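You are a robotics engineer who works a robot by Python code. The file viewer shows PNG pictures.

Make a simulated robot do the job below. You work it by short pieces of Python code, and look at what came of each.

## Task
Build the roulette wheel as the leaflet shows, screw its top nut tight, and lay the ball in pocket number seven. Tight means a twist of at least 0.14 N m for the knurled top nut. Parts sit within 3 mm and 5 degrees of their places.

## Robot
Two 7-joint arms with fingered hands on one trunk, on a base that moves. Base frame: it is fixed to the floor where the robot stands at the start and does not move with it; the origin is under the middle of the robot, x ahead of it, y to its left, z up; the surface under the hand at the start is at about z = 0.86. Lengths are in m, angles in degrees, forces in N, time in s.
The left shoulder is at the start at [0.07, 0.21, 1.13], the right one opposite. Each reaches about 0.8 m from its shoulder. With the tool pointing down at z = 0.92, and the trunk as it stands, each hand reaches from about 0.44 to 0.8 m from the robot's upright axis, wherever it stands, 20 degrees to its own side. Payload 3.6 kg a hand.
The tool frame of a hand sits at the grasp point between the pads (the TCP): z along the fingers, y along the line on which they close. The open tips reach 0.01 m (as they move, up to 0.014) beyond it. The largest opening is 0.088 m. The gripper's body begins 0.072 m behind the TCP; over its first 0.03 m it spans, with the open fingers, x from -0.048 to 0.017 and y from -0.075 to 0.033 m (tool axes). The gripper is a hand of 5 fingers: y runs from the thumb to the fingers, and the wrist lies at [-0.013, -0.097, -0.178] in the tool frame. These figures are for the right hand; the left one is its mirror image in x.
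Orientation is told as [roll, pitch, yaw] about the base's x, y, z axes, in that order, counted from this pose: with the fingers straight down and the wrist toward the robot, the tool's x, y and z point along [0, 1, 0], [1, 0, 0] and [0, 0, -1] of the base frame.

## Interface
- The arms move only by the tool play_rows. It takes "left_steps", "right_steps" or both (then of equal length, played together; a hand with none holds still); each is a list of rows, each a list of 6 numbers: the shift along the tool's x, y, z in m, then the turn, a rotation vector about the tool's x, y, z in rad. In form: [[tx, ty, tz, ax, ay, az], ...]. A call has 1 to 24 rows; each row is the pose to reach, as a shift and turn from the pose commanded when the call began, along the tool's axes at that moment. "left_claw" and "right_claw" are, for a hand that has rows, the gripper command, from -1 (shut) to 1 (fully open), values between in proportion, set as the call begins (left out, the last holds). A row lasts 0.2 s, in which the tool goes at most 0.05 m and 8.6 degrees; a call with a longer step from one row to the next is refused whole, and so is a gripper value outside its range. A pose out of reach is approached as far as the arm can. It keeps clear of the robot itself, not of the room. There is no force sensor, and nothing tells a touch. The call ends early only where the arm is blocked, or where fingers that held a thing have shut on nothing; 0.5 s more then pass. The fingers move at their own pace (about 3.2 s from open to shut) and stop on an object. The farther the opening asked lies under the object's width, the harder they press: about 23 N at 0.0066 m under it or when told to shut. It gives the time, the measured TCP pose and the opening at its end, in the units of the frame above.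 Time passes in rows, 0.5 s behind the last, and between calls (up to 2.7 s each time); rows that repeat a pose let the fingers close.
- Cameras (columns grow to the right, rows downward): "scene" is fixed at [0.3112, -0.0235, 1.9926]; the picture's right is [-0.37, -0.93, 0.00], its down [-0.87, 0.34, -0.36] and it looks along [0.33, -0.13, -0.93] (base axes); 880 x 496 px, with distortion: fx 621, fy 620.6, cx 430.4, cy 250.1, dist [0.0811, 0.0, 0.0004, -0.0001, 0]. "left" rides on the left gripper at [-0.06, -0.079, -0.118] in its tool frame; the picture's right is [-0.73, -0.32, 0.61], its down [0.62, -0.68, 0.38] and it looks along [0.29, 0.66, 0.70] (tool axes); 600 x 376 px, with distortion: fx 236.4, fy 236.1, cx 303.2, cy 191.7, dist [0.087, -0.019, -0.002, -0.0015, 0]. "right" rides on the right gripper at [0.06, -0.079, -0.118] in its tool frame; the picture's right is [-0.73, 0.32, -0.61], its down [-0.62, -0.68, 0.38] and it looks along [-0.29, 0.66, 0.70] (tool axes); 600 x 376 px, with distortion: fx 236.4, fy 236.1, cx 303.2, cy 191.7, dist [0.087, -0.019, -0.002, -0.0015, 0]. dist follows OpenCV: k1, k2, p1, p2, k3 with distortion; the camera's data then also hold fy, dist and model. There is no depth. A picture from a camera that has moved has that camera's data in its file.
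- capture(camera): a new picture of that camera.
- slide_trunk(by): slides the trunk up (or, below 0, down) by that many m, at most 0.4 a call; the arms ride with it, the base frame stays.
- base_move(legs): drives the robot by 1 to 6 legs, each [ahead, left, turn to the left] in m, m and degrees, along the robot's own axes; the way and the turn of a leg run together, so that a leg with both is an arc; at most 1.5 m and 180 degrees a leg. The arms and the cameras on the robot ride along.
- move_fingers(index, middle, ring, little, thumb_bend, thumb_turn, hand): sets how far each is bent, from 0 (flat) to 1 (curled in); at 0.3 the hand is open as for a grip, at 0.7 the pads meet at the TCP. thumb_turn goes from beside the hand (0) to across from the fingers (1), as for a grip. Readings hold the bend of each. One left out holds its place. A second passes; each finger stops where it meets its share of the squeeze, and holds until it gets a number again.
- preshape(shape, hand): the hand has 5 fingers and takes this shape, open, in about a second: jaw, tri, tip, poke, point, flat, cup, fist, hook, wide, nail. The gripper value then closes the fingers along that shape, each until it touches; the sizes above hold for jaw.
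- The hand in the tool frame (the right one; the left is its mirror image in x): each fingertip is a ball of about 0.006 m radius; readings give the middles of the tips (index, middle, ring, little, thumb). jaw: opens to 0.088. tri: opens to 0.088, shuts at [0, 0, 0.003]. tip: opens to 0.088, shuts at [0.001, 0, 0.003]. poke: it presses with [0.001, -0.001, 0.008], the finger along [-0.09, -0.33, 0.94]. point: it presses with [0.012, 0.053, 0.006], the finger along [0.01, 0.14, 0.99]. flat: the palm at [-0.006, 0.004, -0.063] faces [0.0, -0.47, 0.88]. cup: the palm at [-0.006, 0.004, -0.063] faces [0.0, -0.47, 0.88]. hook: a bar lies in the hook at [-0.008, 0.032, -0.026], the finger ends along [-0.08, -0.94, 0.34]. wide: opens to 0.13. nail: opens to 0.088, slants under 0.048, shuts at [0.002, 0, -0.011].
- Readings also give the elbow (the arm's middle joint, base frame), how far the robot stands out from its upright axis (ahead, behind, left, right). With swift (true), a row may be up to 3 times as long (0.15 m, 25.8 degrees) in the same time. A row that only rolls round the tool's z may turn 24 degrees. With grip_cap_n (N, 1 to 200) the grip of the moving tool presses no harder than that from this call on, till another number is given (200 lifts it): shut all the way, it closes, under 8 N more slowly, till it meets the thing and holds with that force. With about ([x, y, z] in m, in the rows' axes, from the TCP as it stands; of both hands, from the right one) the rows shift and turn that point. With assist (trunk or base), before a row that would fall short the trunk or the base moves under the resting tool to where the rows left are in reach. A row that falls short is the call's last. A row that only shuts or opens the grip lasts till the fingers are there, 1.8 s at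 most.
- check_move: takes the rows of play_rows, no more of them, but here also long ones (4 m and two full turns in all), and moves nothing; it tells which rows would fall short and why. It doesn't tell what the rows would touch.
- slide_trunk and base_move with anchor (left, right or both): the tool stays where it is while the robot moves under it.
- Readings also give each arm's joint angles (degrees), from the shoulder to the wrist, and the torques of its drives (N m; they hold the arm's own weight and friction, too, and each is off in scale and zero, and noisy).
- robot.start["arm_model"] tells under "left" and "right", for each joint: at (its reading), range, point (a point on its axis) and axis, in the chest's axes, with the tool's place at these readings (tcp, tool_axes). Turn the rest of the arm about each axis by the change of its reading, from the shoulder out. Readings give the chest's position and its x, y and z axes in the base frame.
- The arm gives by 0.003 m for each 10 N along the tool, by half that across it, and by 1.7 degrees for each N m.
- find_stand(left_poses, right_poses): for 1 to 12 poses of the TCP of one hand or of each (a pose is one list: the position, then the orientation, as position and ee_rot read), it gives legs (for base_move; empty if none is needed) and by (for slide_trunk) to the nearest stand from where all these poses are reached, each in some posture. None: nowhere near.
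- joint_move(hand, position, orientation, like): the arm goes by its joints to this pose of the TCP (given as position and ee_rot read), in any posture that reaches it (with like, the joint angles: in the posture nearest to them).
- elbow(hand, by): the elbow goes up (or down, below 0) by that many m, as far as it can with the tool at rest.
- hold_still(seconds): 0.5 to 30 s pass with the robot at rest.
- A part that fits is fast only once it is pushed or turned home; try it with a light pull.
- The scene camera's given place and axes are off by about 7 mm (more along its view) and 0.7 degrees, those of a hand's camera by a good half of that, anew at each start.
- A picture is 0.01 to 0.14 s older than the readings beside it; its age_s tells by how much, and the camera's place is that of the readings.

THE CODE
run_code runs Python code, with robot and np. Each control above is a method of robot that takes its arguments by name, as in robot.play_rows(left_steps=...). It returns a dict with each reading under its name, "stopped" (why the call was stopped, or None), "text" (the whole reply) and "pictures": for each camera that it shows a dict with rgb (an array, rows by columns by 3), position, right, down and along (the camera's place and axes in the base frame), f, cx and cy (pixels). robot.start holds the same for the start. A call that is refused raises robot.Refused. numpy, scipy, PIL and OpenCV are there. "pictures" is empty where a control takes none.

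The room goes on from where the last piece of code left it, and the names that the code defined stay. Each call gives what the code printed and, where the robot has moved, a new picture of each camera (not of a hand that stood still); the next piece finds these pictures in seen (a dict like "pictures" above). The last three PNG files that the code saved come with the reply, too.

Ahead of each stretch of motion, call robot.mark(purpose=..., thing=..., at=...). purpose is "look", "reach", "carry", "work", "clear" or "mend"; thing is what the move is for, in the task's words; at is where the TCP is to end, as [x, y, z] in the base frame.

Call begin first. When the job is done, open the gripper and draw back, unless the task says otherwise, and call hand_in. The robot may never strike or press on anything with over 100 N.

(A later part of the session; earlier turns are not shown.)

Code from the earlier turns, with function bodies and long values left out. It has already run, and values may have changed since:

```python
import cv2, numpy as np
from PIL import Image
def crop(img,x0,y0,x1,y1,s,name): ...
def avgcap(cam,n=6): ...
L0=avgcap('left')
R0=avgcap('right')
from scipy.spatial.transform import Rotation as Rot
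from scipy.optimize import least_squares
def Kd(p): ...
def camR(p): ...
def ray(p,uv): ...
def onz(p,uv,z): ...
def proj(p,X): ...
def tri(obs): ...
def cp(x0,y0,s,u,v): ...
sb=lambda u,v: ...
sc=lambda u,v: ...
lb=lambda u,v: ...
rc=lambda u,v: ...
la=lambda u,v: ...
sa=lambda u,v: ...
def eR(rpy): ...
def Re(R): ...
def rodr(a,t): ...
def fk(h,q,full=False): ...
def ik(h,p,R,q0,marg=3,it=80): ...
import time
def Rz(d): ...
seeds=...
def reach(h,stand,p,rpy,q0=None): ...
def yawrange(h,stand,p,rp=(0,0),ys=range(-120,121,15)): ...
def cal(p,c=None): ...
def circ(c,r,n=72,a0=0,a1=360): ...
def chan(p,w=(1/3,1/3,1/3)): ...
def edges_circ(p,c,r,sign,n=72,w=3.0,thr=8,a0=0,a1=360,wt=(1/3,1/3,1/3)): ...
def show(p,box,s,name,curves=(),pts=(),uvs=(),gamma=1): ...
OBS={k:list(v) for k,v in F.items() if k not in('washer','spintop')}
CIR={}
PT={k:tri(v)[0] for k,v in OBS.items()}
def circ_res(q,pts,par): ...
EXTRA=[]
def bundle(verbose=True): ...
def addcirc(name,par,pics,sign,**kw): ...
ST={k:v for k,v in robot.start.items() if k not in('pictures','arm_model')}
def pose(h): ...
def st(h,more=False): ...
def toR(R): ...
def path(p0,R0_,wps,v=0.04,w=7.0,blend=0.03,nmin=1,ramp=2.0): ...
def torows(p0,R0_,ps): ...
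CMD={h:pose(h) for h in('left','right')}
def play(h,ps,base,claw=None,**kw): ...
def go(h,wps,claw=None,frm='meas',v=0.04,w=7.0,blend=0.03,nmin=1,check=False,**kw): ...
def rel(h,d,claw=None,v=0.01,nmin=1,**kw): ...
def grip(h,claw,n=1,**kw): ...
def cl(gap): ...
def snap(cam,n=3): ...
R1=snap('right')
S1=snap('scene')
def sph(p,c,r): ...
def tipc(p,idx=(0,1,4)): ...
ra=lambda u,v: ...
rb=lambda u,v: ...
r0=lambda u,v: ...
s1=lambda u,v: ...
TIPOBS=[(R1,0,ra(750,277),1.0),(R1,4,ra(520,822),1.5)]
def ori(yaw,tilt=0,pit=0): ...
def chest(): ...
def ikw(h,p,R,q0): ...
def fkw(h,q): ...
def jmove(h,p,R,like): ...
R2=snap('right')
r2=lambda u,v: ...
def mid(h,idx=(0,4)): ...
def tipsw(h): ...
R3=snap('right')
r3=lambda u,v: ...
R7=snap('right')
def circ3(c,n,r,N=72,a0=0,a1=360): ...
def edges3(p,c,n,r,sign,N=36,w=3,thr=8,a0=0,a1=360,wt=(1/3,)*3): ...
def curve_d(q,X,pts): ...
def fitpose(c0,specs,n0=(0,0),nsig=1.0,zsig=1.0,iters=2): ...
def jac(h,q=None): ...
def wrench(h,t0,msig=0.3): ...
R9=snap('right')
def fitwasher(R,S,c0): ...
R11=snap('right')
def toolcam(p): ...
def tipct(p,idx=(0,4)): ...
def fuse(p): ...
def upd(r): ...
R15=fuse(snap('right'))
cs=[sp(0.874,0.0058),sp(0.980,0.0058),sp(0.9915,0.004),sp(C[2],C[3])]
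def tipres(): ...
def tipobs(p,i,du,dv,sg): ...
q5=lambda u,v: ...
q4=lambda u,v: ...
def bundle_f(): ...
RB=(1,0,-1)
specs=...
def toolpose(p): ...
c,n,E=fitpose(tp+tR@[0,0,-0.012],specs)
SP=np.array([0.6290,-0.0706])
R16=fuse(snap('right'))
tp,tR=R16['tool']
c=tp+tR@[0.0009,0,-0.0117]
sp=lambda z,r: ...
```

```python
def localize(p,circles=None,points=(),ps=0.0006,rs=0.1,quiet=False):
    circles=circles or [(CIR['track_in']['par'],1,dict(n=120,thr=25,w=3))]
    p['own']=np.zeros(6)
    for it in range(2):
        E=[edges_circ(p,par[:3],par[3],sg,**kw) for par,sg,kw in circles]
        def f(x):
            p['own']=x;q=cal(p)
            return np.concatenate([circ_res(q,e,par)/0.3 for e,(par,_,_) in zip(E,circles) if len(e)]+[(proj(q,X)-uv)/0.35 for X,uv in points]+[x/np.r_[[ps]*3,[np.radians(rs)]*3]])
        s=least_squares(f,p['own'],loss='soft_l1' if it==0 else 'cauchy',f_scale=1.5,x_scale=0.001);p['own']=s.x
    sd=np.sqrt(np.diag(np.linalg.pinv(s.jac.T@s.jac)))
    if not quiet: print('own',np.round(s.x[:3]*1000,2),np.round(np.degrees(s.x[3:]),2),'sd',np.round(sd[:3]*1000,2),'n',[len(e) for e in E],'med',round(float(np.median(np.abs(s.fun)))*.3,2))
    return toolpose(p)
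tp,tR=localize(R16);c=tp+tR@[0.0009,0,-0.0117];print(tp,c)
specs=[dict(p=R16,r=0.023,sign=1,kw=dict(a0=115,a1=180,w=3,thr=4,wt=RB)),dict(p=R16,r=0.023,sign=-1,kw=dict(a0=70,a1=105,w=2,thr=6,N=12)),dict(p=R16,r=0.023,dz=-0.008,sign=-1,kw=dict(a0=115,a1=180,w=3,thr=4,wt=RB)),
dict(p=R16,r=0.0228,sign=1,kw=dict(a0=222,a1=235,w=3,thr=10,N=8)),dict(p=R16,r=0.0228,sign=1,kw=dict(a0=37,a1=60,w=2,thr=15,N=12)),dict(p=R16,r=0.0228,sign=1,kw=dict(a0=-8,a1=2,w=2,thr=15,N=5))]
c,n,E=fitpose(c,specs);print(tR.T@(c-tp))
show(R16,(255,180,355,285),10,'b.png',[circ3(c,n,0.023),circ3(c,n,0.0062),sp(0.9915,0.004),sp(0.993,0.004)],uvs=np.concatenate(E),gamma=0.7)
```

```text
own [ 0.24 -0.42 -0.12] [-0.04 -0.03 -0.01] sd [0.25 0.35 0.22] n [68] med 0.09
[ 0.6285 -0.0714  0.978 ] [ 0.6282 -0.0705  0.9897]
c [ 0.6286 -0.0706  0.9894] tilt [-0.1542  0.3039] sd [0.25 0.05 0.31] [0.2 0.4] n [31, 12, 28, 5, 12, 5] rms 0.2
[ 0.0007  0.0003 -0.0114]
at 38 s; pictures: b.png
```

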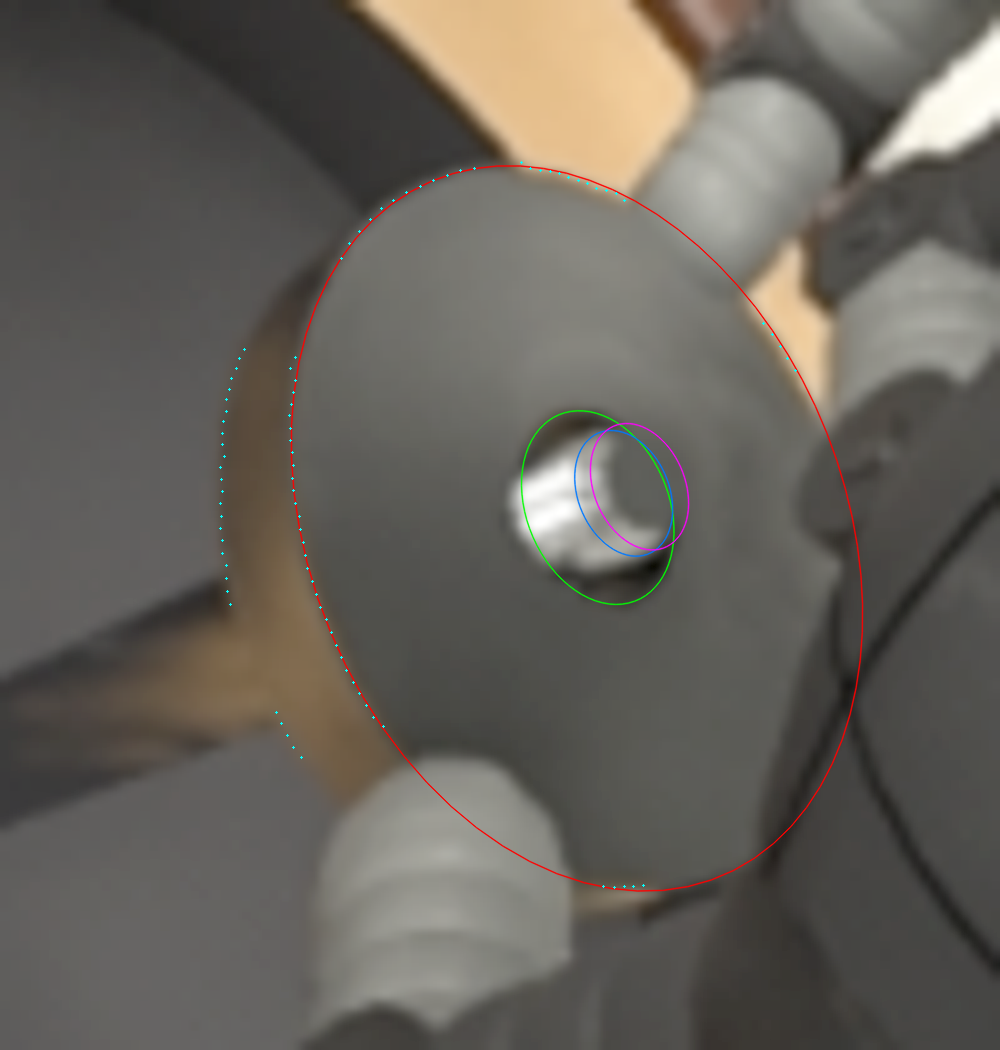

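```python
t0=np.array(ST['right_joint torques'])
rel('right',[0.0006,0,-0.012],v=0.004);wrench('right',t0)
R17=fuse(snap('right'))
tp,tR=localize(R17);c=tp+tR@[0.0007,0.0003,-0.0114];print(tp,c)
show(R17,(255,180,375,285),9,'b.png',[circ3(c,n,0.023),circ3(c,n,0.0062),sp(0.9935,0.004),sp(0.980,0.006)],gamma=0.7)
```

```text
right t 39.6 [0.6291, -0.071, 0.9692] [-0.4, 0.0, 20.3] gap 0.0398 q [88.4, 30.2, -84.3, 86.0, 65.2, -65.0, 39.6] tq [15.47, 0.46, 6.38, 0.03, -0.2, 0.31, 0.07]
F [0.1 0.1 0. ] M [ 0.056 -0.295 -0.084] res [-0.   0.4 -0.2  0.5 -0.2  0.1  0.2]
own [-0.04 -0.28 -0.29] [ 0.01 -0.02 -0.01] sd [0.23 0.32 0.21] n [69] med 0.07
[ 0.6286 -0.0715  0.9684] [ 0.6286 -0.0706  0.9798]
at 40 s; pictures: scene, right, b.png
```

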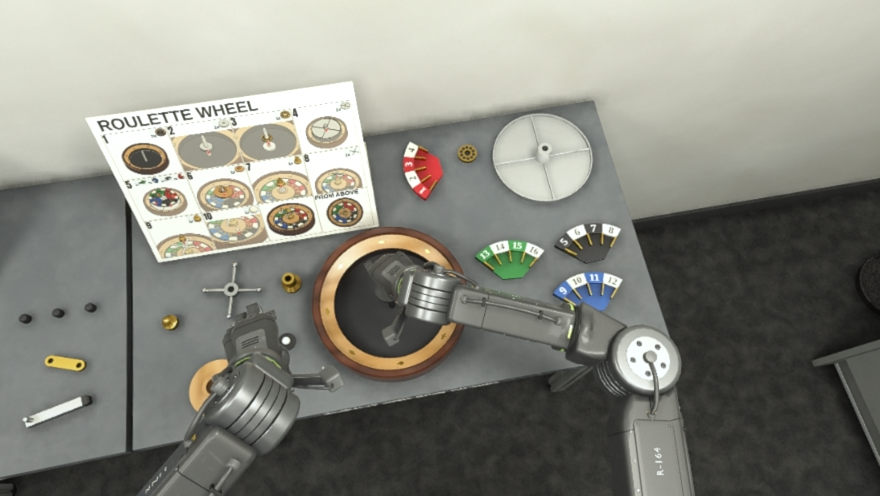

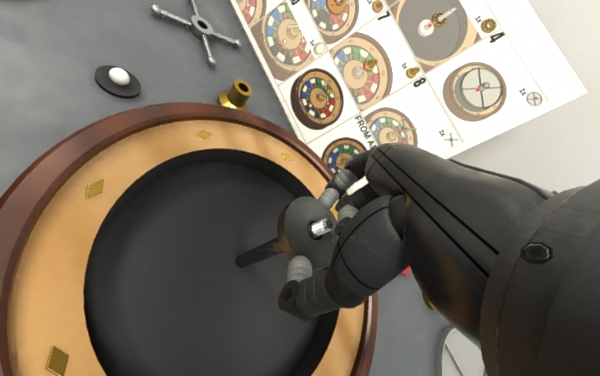

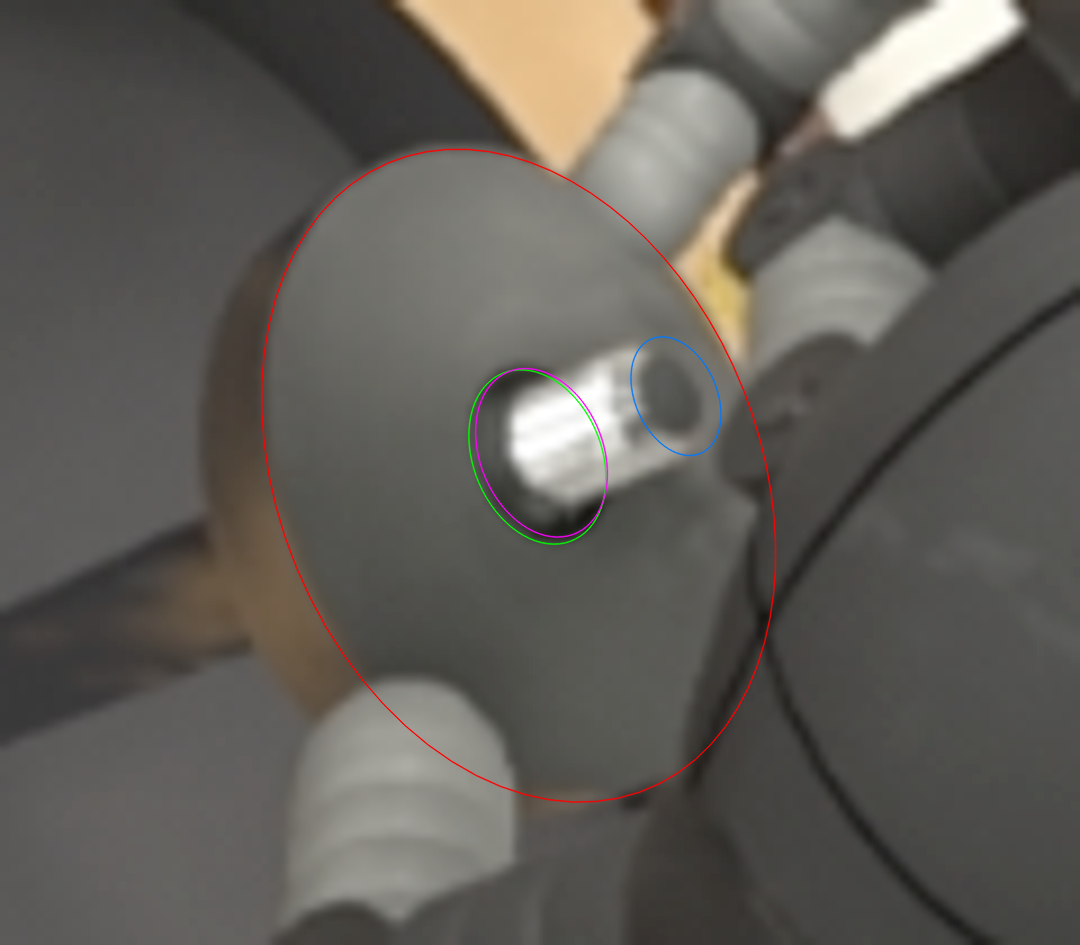

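```python
def slide_lean(h,piv,dzs,tilts,dxy=(0,0)):
    p,R=CMD[h];P0=p+R@piv;ps=[]
    for i,(dz,a) in enumerate(zip(dzs,tilts)):
        Rn=R@Rot.from_euler('y',a,degrees=True).as_matrix();ps.append((P0+np.r_[np.array(dxy)*min(1,(i+1)/2),-dz]-Rn@piv,Rn))
    r=play(h,ps,CMD[h]);st(h,True);return r
piv=np.array([0.001,0,-0.0105])
slide_lean('right',piv,[0.002,0.005,0.009,0.014,0.021,0.030,0.039,0.045],[2,6,11,16,20,22,22,22])
R18=fuse(snap('right'));S18=snap('scene')
tp,tR=localize(R18);c=tp+tR@[0.0007,0.0003,-0.0114];print(tp,c)
show(R18,(215,100,415,320),5,'a.png',[circ(c,0.023),circ(c,0.0062),sp(0.9935,0.004),sp(0.980,0.006)],gamma=0.7)
show(S18,(330,230,470,360),7,'b.png',gamma=0.7)
```

```text
right t 41.6 [0.6265, -0.0675, 0.9236] [21.9, -0.2, 20.1] gap 0.0398 q [77.1, 34.6, -78.1, 81.3, 79.6, -50.3, 32.3] tq [15.04, 0.85, 5.78, 0.86, -0.14, 0.6, 0.08]
  tips [[0.0004, 0.0276, -0.0099], [-0.0062, -0.0021, -0.0478], [-0.0208, -0.0052, -0.0536], [-0.0308, -0.0043, -0.0575], [0.0011, -0.0248, -0.0125]] bend [0.59, 1.0, 1.0, 1.0, 0.41, 1.0] elbow [0.3309, -0.3648, 1.075] chest [0.003, 0.0013, 1.1311]
own [ 1.17 -0.76 -0.6 ] [-0.07 -0.02 -0.02] sd [0.24 0.46 0.15] n [61] med 0.07
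[ 0.6269 -0.0677  0.9229] [ 0.6284 -0.071   0.9338]
at 42 s; pictures: scene, right, a.png, b.png
```

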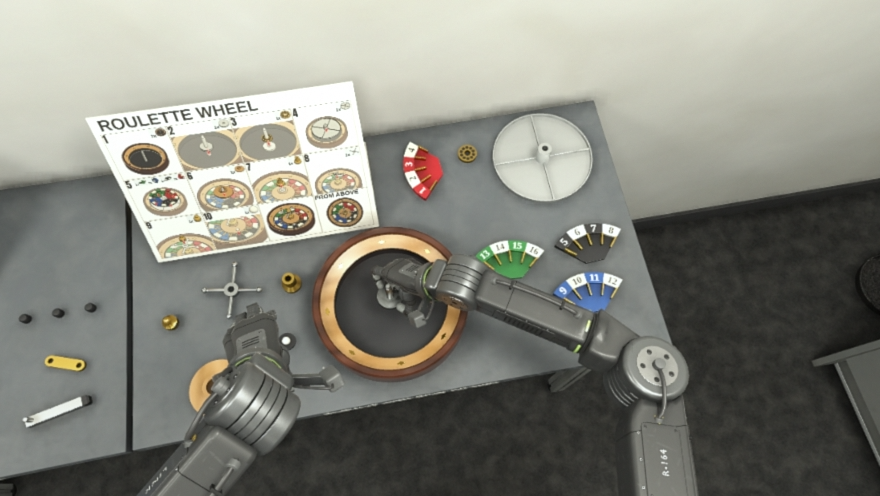

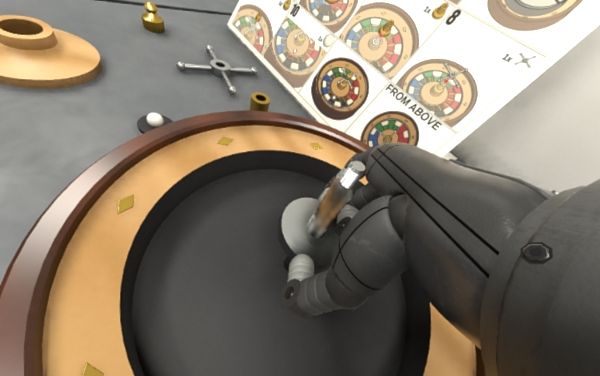

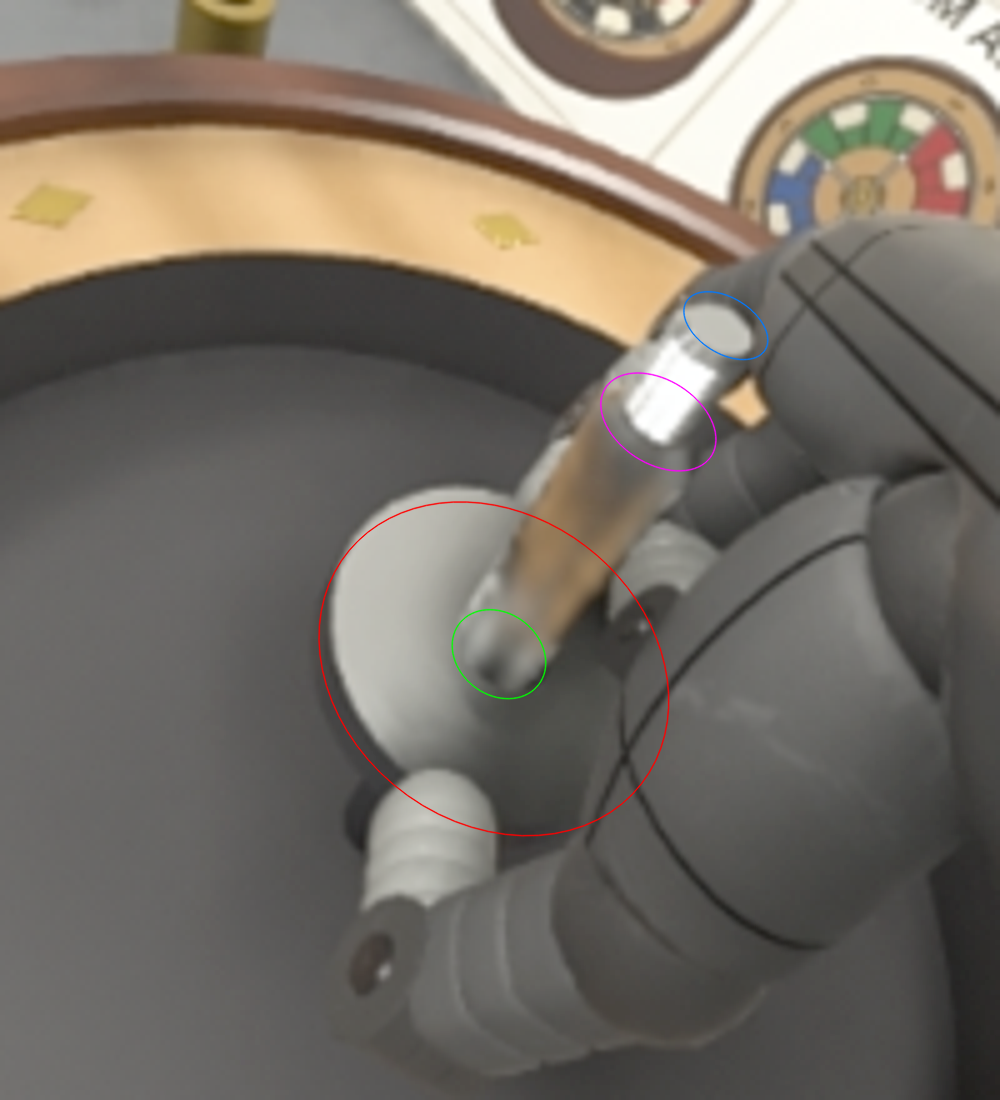

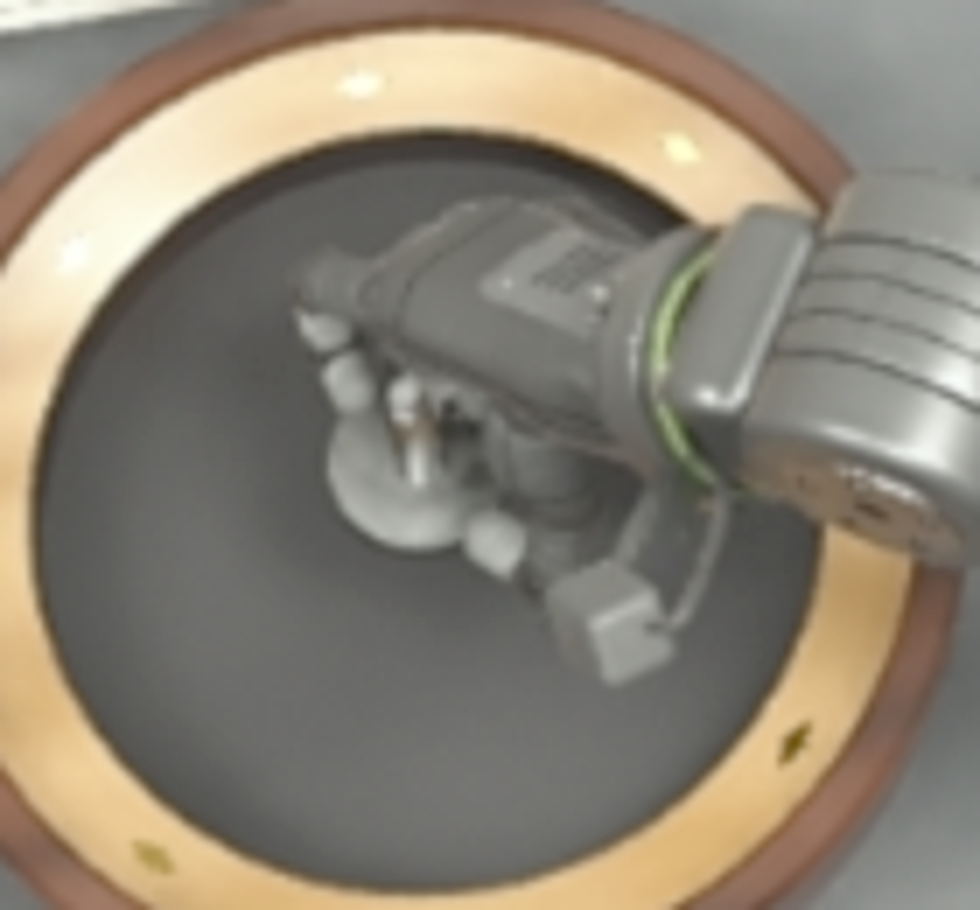

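```python
t0=np.array(ST['right_joint torques'])
rel('right',[0.001,0.0003,-0.047],v=0.012);wrench('right',t0)
robot.mark(purpose='clear',thing='washer',at=[0.63,-0.1,1.03])
grip('right',cl(0.058))
R19=fuse(snap('right'))
tp,tR=localize(R19);print(tp)
show(R19,(215,100,415,320),5,'a.png',[sp(0.882,0.023),sp(0.874,0.023)],gamma=0.7)
```

```text
right t 43.3 [0.6264, -0.068, 0.876] [21.9, -0.2, 20.1] gap 0.0404 q [72.4, 33.8, -78.8, 79.1, 77.4, -46.0, 30.5] tq [14.45, 1.21, 5.54, 0.62, -0.02, 0.23, -0.01]
F [0.3 1.3 0.2] M [-0.063 -0.279 -0.273] res [ 0.6  0.5 -0.8  0.7 -0.3  0.2  0.4]
right t 44.9 [0.6271, -0.0688, 0.8776] [21.9, -0.1, 20.1] gap 0.0576 q [72.5, 33.8, -78.7, 79.0, 77.7, -46.2, 30.3] tq [13.85, 0.55, 5.31, 0.91, 0.09, 0.17, -0.01]
  tips [[0.0002, 0.0348, -0.0049], [-0.0077, -0.0025, -0.0402], [-0.0212, -0.0058, -0.0465], [-0.0312, -0.0059, -0.0523], [-0.0004, -0.0337, -0.0052]] bend [0.47, 0.93, 0.96, 0.97, 0.38, 1.0] elbow [0.3312, -0.36, 1.0569] chest [0.0034, -0.0012, 1.1297]
own [ 0.39 -0.34 -0.06] [-0.03 -0.03 -0.01] sd [0.18 0.31 0.26] n [55] med 0.06
[ 0.6272 -0.0691  0.8777]
at 45 s; pictures: scene, right, a.png
```

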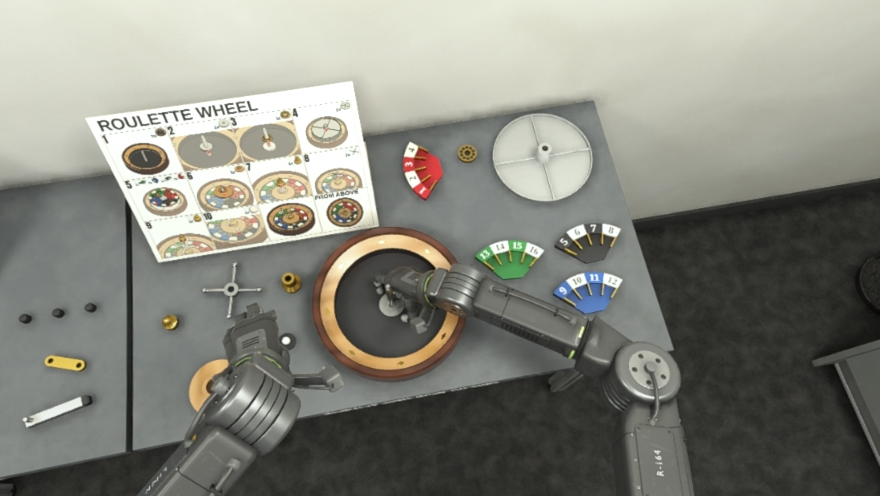

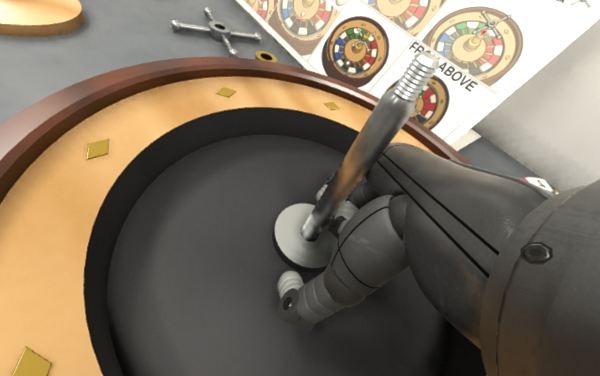

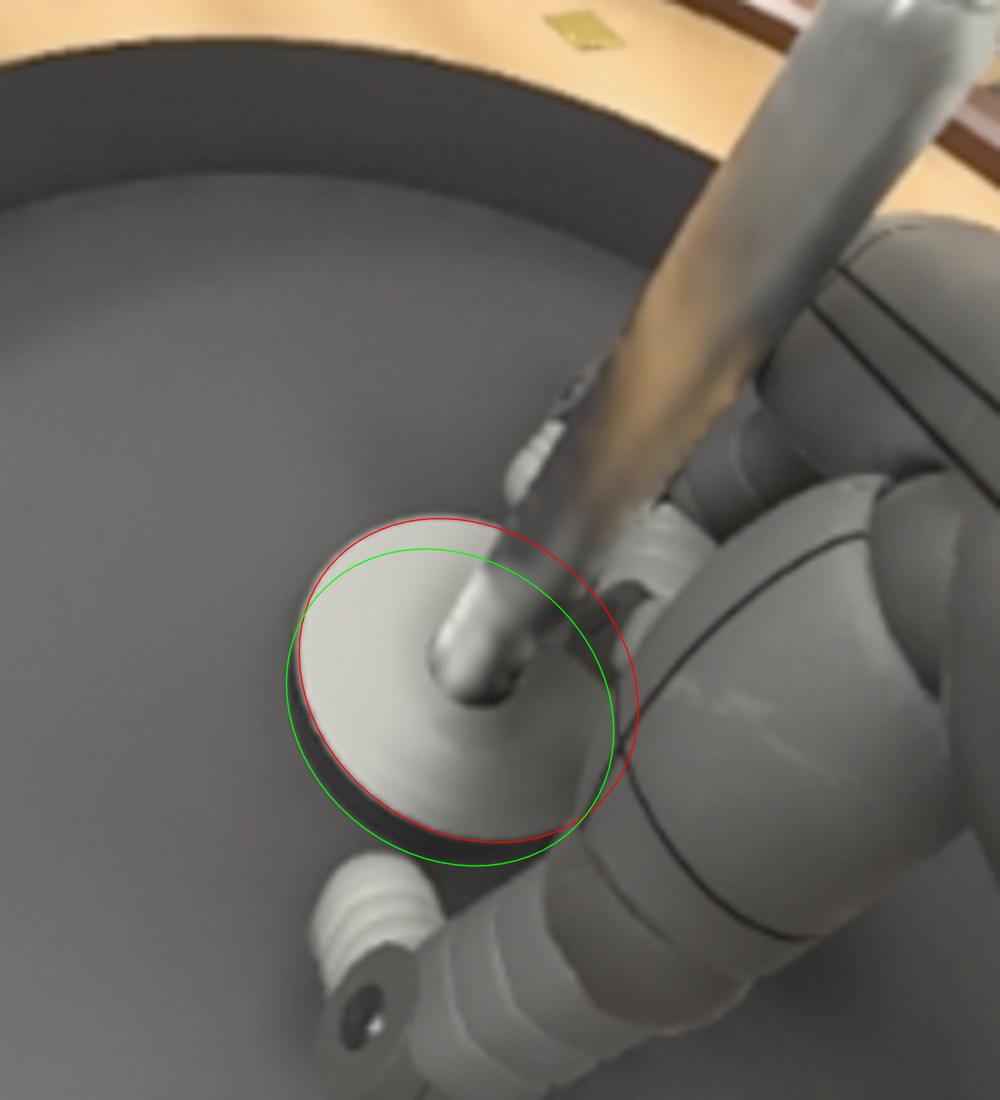

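```python
show(R19,(375,40,455,130),11,'a.png',[sp(0.9935,0.004),sp(0.981,0.006)])
S19=snap('scene')
def ortho(p,x0,x1,y0,y1,z,res=0.0003,name=None,curves=(),gamma=1,grid=0.02):
    xs=np.arange(x1,x0,-res);ys=np.arange(y1,y0,-res);Y,X=np.meshgrid(ys,xs)
    q=cal(p);Pw=np.c_[X.ravel(),Y.ravel(),np.full(X.size,z)]
    c=(Pw-q['position'])@camR(q);K,d=Kd(q);a=c[:,0]/c[:,2];b=c[:,1]/c[:,2];r2=a*a+b*b;k=1+d[0]*r2+d[1]*r2*r2
    u=K[0,0]*(a*k+2*d[2]*a*b+d[3]*(r2+2*a*a))+K[0,2];v=K[1,1]*(b*k+d[2]*(r2+2*b*b)+2*d[3]*a*b)+K[1,2]
    u[(c[:,2]<0)|(r2>3.5)]=-100
    im=cv2.remap(p['rgb'],u.reshape(X.shape).astype(np.float32),v.reshape(X.shape).astype(np.float32),cv2.INTER_CUBIC)
    if gamma!=1: im=(255*(im/255.)**gamma).astype(np.uint8)
    T=lambda P:np.c_[(y1-P[:,1])/res,(x1-P[:,0])/res]
    cols=[(255,0,0),(0,255,0),(0,120,255),(255,0,255),(0,255,255),(255,255,0)]
    for i,cv in enumerate(curves):
        cv=np.array(cv);o=q['position'];cv=o+(cv-o)*((z-o[2])/(cv[:,2]-o[2]))[:,None]
        cv2.polylines(im,[np.round(T(cv)*16).astype(np.int32)],True,cols[i%6],1,cv2.LINE_AA,4)
    if grid:
        for x in np.arange(np.ceil(x0/grid)*grid,x1,grid):
            r=int((x1-x)/res);cv2.line(im,(0,r),(8,r),(255,255,0),1);cv2.putText(im,'%.2f'%x,(10,r+4),0,0.4,(255,255,0),1)
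        for y in np.arange(np.ceil(y0/grid)*grid,y1,grid):
            r=int((y1-y)/res);cv2.line(im,(r,0),(r,8),(255,255,0),1);cv2.putText(im,'%.2f'%y,(r-18,20),0,0.4,(255,255,0),1)
    if name: Image.fromarray(im).save(name)
    return im
ortho(S19,0.40,0.70,-0.56,-0.22,0.872,0.00025,'b.png')
ortho(S19,0.69,0.95,-0.58,-0.17,0.872,0.0003,'c.png');
```

```text
at 45 s; pictures: a.png, b.png, c.png
```

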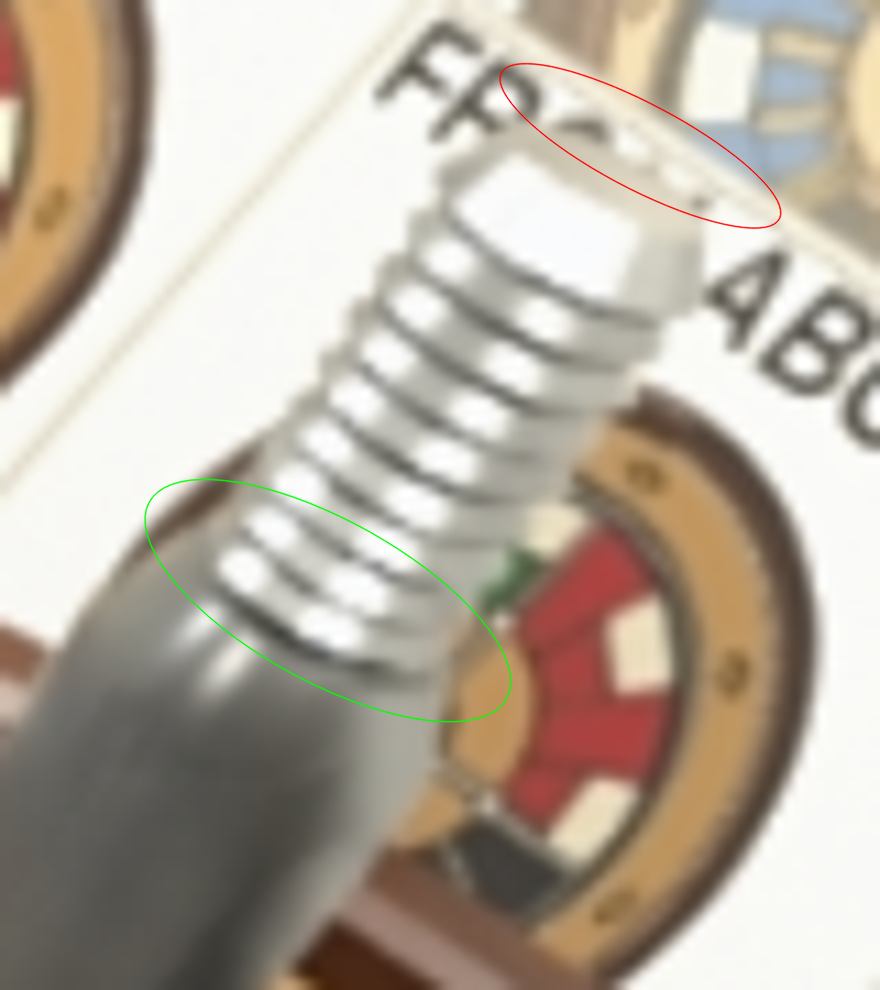

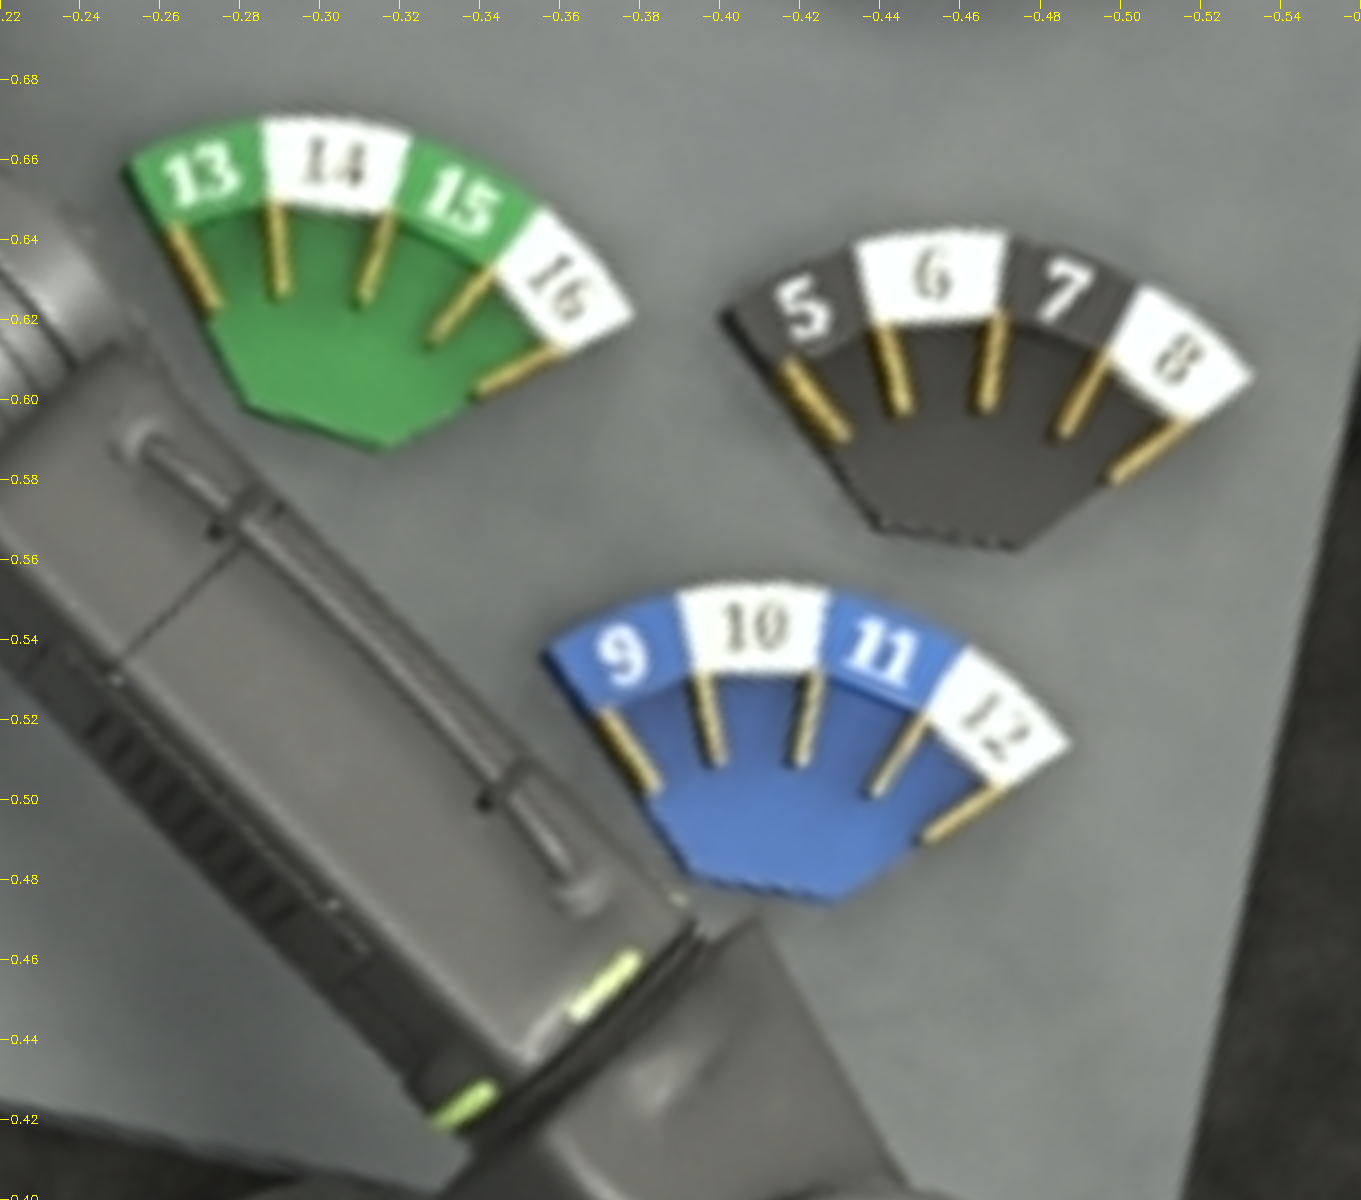

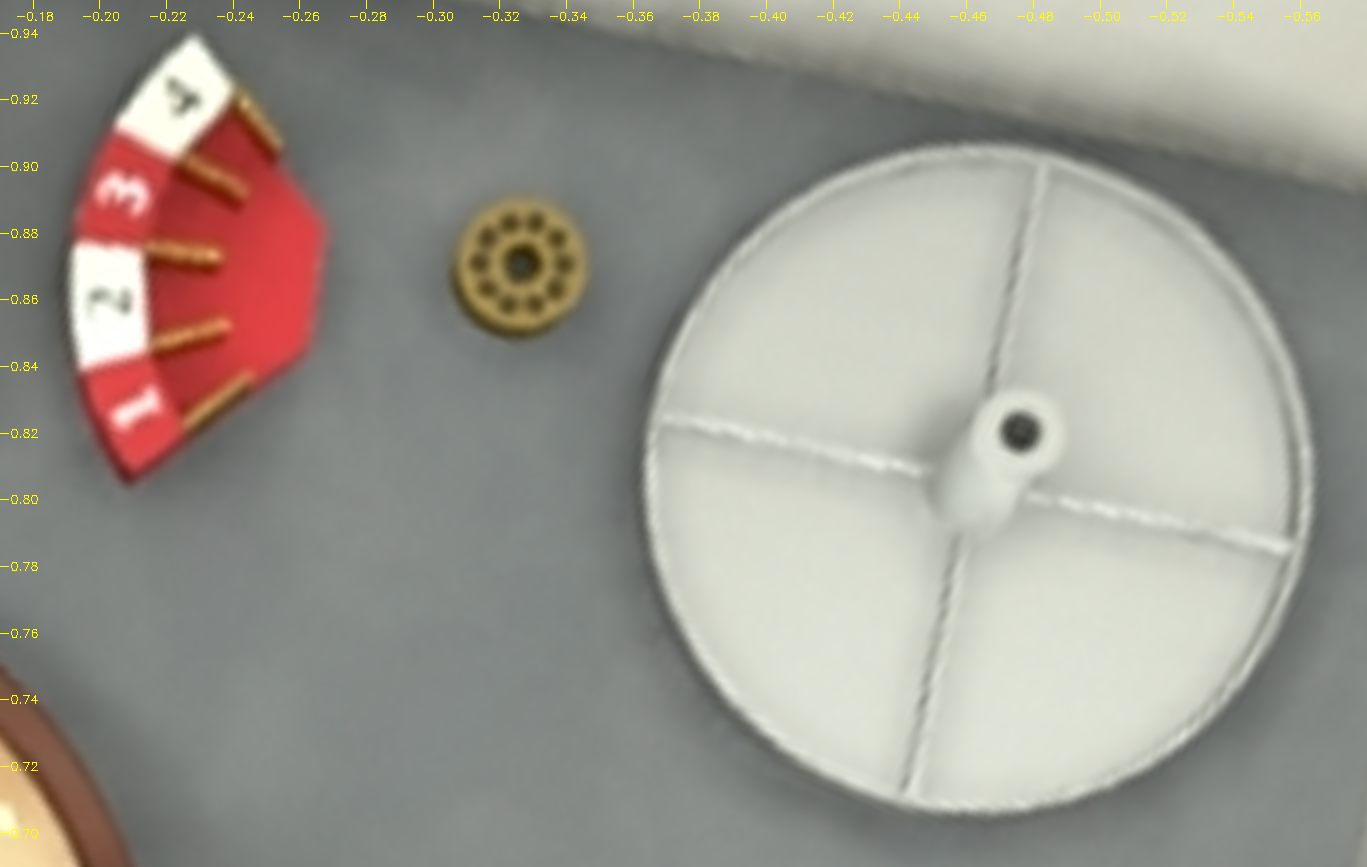

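```python
seeds['right']=[np.array([70,40,-75,85,70,-50,30.]),np.array([32,70,-42,110,60,-50,20.]),np.array([100,30,-100,70,100,-40,-20.]),np.array([40,20,-10,70,20,-50,60.])]
seeds['left']=seeds['right']
def reach(h,stand,p,R,q0=None,marg=4):
    x,y,hd,zc=stand
    Rb=Rz(hd);pc=Rb.T@(np.array(p)-[x,y,zc]);Rc=Rb.T@toR(R)
    for s in ([q0] if q0 is not None else [])+seeds[h]:
        q,e=ik(h,pc,Rc,s,it=40,marg=marg)
        if e<1e-3 and q[1]<88: return q
    return None
pl=lambda psi,z=0.91:[SP[0]+0.063*np.cos(np.radians(psi)),SP[1]+0.063*np.sin(np.radians(psi)),z]
JOB=dict(bear=([0.872,-0.327,0.857],ori(-10)),sp=([*SP,1.02],ori(20)),splo=([*SP,0.885],ori(20,22)),rot=([0.807,-0.4636,0.893],ori(-20,18)),red=([0.8745,-0.225,0.875],ori(-8.5)),green=([0.636,-0.3145,0.875],ori(73.5)),blue=([0.52,-0.422,0.875],ori(79)),blackm=([0.609,-0.468,0.875],ori(-97.5)),blackp=([0.609,-0.468,0.875],ori(82.5)),greenm=([0.636,-0.3145,0.875],ori(-106.5)),
pg=(pl(-105),ori(-15)),pb=(pl(-15),ori(75)),pk=(pl(75),ori(-15)),pr=(pl(165),ori(75)))
for stn in [(0.17,0,0,1.13),(0.2,0,0,1.13),(0.2,-0.05,0,1.13),(0.22,0,-10,1.13)]:
    print(stn)
    for k,(p,R) in JOB.items():
        q=reach('right',stn,p,R);print('   ',k,None if q is None else np.round(q))
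print('table foot',onz(cal(S19),(550,385),0.0),onz(cal(S19),(585,367),0.0), 'other furniture',onz(cal(S1),(813,360),0.0),onz(cal(S1),(813,360),0.5))
```

```text
(0.17, 0, 0, 1.13)
    bear [ 74.  38. -78.  55.  59. -53.  34.]
    sp [100.  44. -87. 125.  68. -77.  65.]
    splo [ 63.  52. -75. 122.  55. -53.  60.]
    rot [ 68.  61. -68.  62.  82. -47.  25.]
    red [ 77.  31. -80.  61.  53. -59.  46.]
    green [ 61.  73. -68.  97. 113. -63. -60.]
    blue [-44.  78.  37. 102. 117. -77. -80.]
    blackm None
    blackp [  96.   77. -114.   71.  136.  -77. -100.]
    greenm None
    pg [ 113.   38. -124.  132.   54.  -77.  116.]
    pb [ 73.  42. -75.  96.  94. -61. -26.]
    pk [ 113.   12. -121.  113.   66.  -74.  122.]
    pr [ 72.  49. -79. 125.  80. -58.  -1.]
(0.2, 0, 0, 1.13)
    bear [ 73.  45. -78.  68.  56. -55.  41.]
    sp [104.  45. -90. 132.  69. -77.  71.]
    splo [ 61.  55. -76. 129.  51. -55.  65.]
    rot [ 66.  68. -69.  72.  81. -46.  30.]
    red [ 75.  37. -80.  73.  50. -63.  52.]
    green [ 59.  79. -69. 104. 114. -60. -59.]
    blue [-59.  74.  52. 107. 117. -77. -81.]
    blackm None
    blackp [  92.   83. -108.   79.  131.  -77.  -97.]
    greenm None
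    pg [ 119.   35. -130.  138.   54.  -76.  124.]
    pb [ 73.  46. -76. 104.  92. -60. -21.]
    pk [ 113.   12. -120.  119.   66.  -77.  127.]
    pr [ 72.  51. -79. 132.  76. -58.   5.]
(0.2, -0.05, 0, 1.13)
    bear [ 73.  41. -79.  71.  51. -58.  48.]
    sp [107.  34. -94. 127.  69. -76.  78.]
    splo [ 62.  45. -77. 127.  46. -60.  71.]
    rot [ 66.  67. -70.  82.  72. -47.  43.]
    red [ 76.  31. -81.  73.  48. -65.  56.]
    green [ 61.  75. -71. 110. 107. -57. -49.]
    blue [-45.  70.  41. 116. 110. -77. -70.]
    blackm None
    blackp [ 55.  84. -66.  90. 124. -74. -86.]
    greenm None
    pg [ 119.   23. -127.  134.   60.  -75.  131.]
    pb [ 74.  39. -78. 103.  88. -59. -15.]
    pk [ 113.    3. -119.  111.   70.  -77.  127.]
    pr [ 73.  41. -81. 129.  71. -60.  13.]
(0.22, 0, -10, 1.13)
    bear [ 75.  31. -80.  62.  56. -55.  38.]
    sp [100.  33. -87. 127.  68. -77.  69.]
    splo [ 63.  42. -78. 125.  52. -57.  61.]
    rot [ 70.  54. -70.  69.  77. -48.  29.]
    red [ 77.  23. -81.  66.  51. -62.  49.]
    green [ 63.  65. -70. 101. 109. -65. -57.]
    blue [ -2.  84.  -8. 106. 119. -74. -80.]
    blackm None
    blackp [  89.   70. -103.   76.  131.  -77.  -96.]
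    greenm None
    pg [ 113.   26. -121.  134.   55.  -77.  121.]
    pb [ 75.  33. -78. 100.  92. -61. -23.]
    pk [ 112.    1. -116.  114.   66.  -76.  124.]
    pr [ 73.  39. -81. 128.  77. -59.   3.]
table foot [ 0.447  -0.4738  0.    ] [ 0.4564 -0.6007  0.    ] other furniture [ 0.2208 -1.2581  0.    ] [ 0.2443 -0.9478  0.5   ]
at 45 s; pictures: none, as the robot has not moved
```

```python
t=time.time()
ys=list(range(-75,166,15))
print(ys)
for stn in [(0.16,0,0,1.13),(0.18,-0.03,0,1.23),(0.2,-0.05,0,1.3),(0.2,0,-10,1.25)]:
    s1=''.join('#' if reach('right',stn,pl(y-90),ori(y)) is not None else '.' for y in ys)
    s2=''.join('#' if reach('right',stn,pl(y-90,0.95),ori(y)) is not None else '.' for y in ys)
    print(stn,s1,s2,{k:(lambda q:None if q is None else (int(q[3]),int(q[5])))(reach('right',stn,*JOB[k])) for k in ('bear','rot','red','green','blue','blackp','blackm','sp')})
print(time.time()-t)
```

```text
[-75, -60, -45, -30, -15, 0, 15, 30, 45, 60, 75, 90, 105, 120, 135, 150, 165]
(0.16, 0, 0, 1.13) ###############.. ###############.. {'bear': (49, -51), 'rot': (58, -47), 'red': (56, -58), 'green': (94, -64), 'blue': (99, -76), 'blackp': (68, -77), 'blackm': None, 'sp': (123, -76)}
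(0.18, -0.03, 0, 1.23) ..##############. ..##############. {'bear': (49, -42), 'rot': (62, -34), 'red': (54, -50), 'green': (94, -50), 'blue': (100, -71), 'blackp': (71, -70), 'blackm': None, 'sp': (126, -76)}
(0.2, -0.05, 0, 1.3) ...############## ...############## {'bear': (44, -36), 'rot': (61, -25), 'red': (49, -45), 'green': (92, -41), 'blue': (98, -40), 'blackp': (70, -61), 'blackm': (97, -74), 'sp': (125, -76)}
(0.2, 0, -10, 1.25) ..##############. .###############. {'bear': (27, -36), 'rot': (46, -35), 'red': (40, -44), 'green': (85, -56), 'blue': (91, -59), 'blackp': (58, -77), 'blackm': (92, -76), 'sp': (123, -76)}
1.3316266536712646
at 45 s; pictures: none, as the robot has not moved
```

```python
robot.mark(purpose='clear',thing='washer',at=[0.685,-0.305,0.945])
go('right',[([0.635,-0.095,0.975],ori(20,20)),([0.685,-0.305,0.945],ori(-10,0))],frm='cmd',claw=cl(0.047),v=0.035,blend=0.04)
print(ST['stands out'],ST['robot x, y, heading'])
robot.mark(purpose='reach',thing='bearing',at=[0.872,-0.327,0.857])
r=upd(robot.base_move(legs=[[0.18,-0.02,0]]));print(r['text'])
for h in ('left','right'): CMD[h]=pose(h)
R20=fuse(snap('right'));S20=snap('scene')
cs=[circ(PT['bearing'],0.02),circ(PT['bearing'],0.006)]+[circ(CIR[k]['par'][:3],CIR[k]['par'][3]) for k in ('rotor_rim','hub_hole')]
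show(R20,(100,0,450,376),3,'a.png',cs)
```

```text
right t 48.4 [0.6822, -0.3032, 0.9426] [-0.1, -0.2, -9.7] gap 0.047 q [85.2, 44.3, -83.3, 71.5, 61.6, -62.9, 42.1] tq [15.58, -0.08, 5.92, -0.08, -0.29, 0.4, 0.01]
[0.743, 0.267, 0.423, 0.471] [-0.0004, 0.0016, 0.1]
clock: 50.8
left_position: [0.7237, 0.0843, 1.1771]
left_ee_rot: [0.0, 0.1, 0.3]
left_finger_gap: 0.0877
left_shape: jaw
left_bend: [0.3, 0.3, 0.3, 0.3, 0.3, 0.97]
left_fingertips: [[-0.0053, 0.0499, 0.0018], [0.0088, 0.0497, 0.0038], [0.0228, 0.0502, 0.0], [0.0356, 0.0479, -0.0156], [0.0004, -0.0498, 0.0009]]
left_joint angles: [128.4, 33.3, -99.8, 95.6, 90.2, -80.9, 62.2]
left_joint torques: [11.65, -2.31, 4.26, -2.98, -0.59, 0.31, -0.13]
left_elbow: [0.4678, 0.3363, 1.2936]
right_position: [0.8669, -0.3182, 0.9442]
right_ee_rot: [-0.1, -0.1, -9.5]
right_finger_gap: 0.047
right_shape: nail
right_bend: [0.55, 0.93, 0.95, 0.96, 0.38, 1.0]
right_fingertips: [[0.0002, 0.0299, -0.011], [-0.0077, -0.0025, -0.0402], [-0.0205, -0.0062, -0.0465], [-0.0309, -0.0058, -0.0516], [-0.0002, -0.0297, -0.0107]]
right_joint angles: [85.3, 44.3, -83.3, 71.6, 61.5, -63.0, 42.2]
right_joint torques: [15.13, -0.1, 5.84, 0.11, -0.19, 0.5, 0.04]
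right_elbow: [0.4962, -0.4232, 1.113]
trunk travel left (down, up): [-0.667, 0.273]
robot x, y, heading: [0.1788, -0.0225, 0.5]
stands out: [0.743, 0.267, 0.423, 0.471]
chest position: [0.1877, -0.0197, 1.1321]
chest axes: [[1.0, 0.0045, -0.0028], [-0.0045, 1.0, 0.0005], [0.0028, -0.0005, 1.0]]
at 51 s; pictures: scene, right, left, a.png
```

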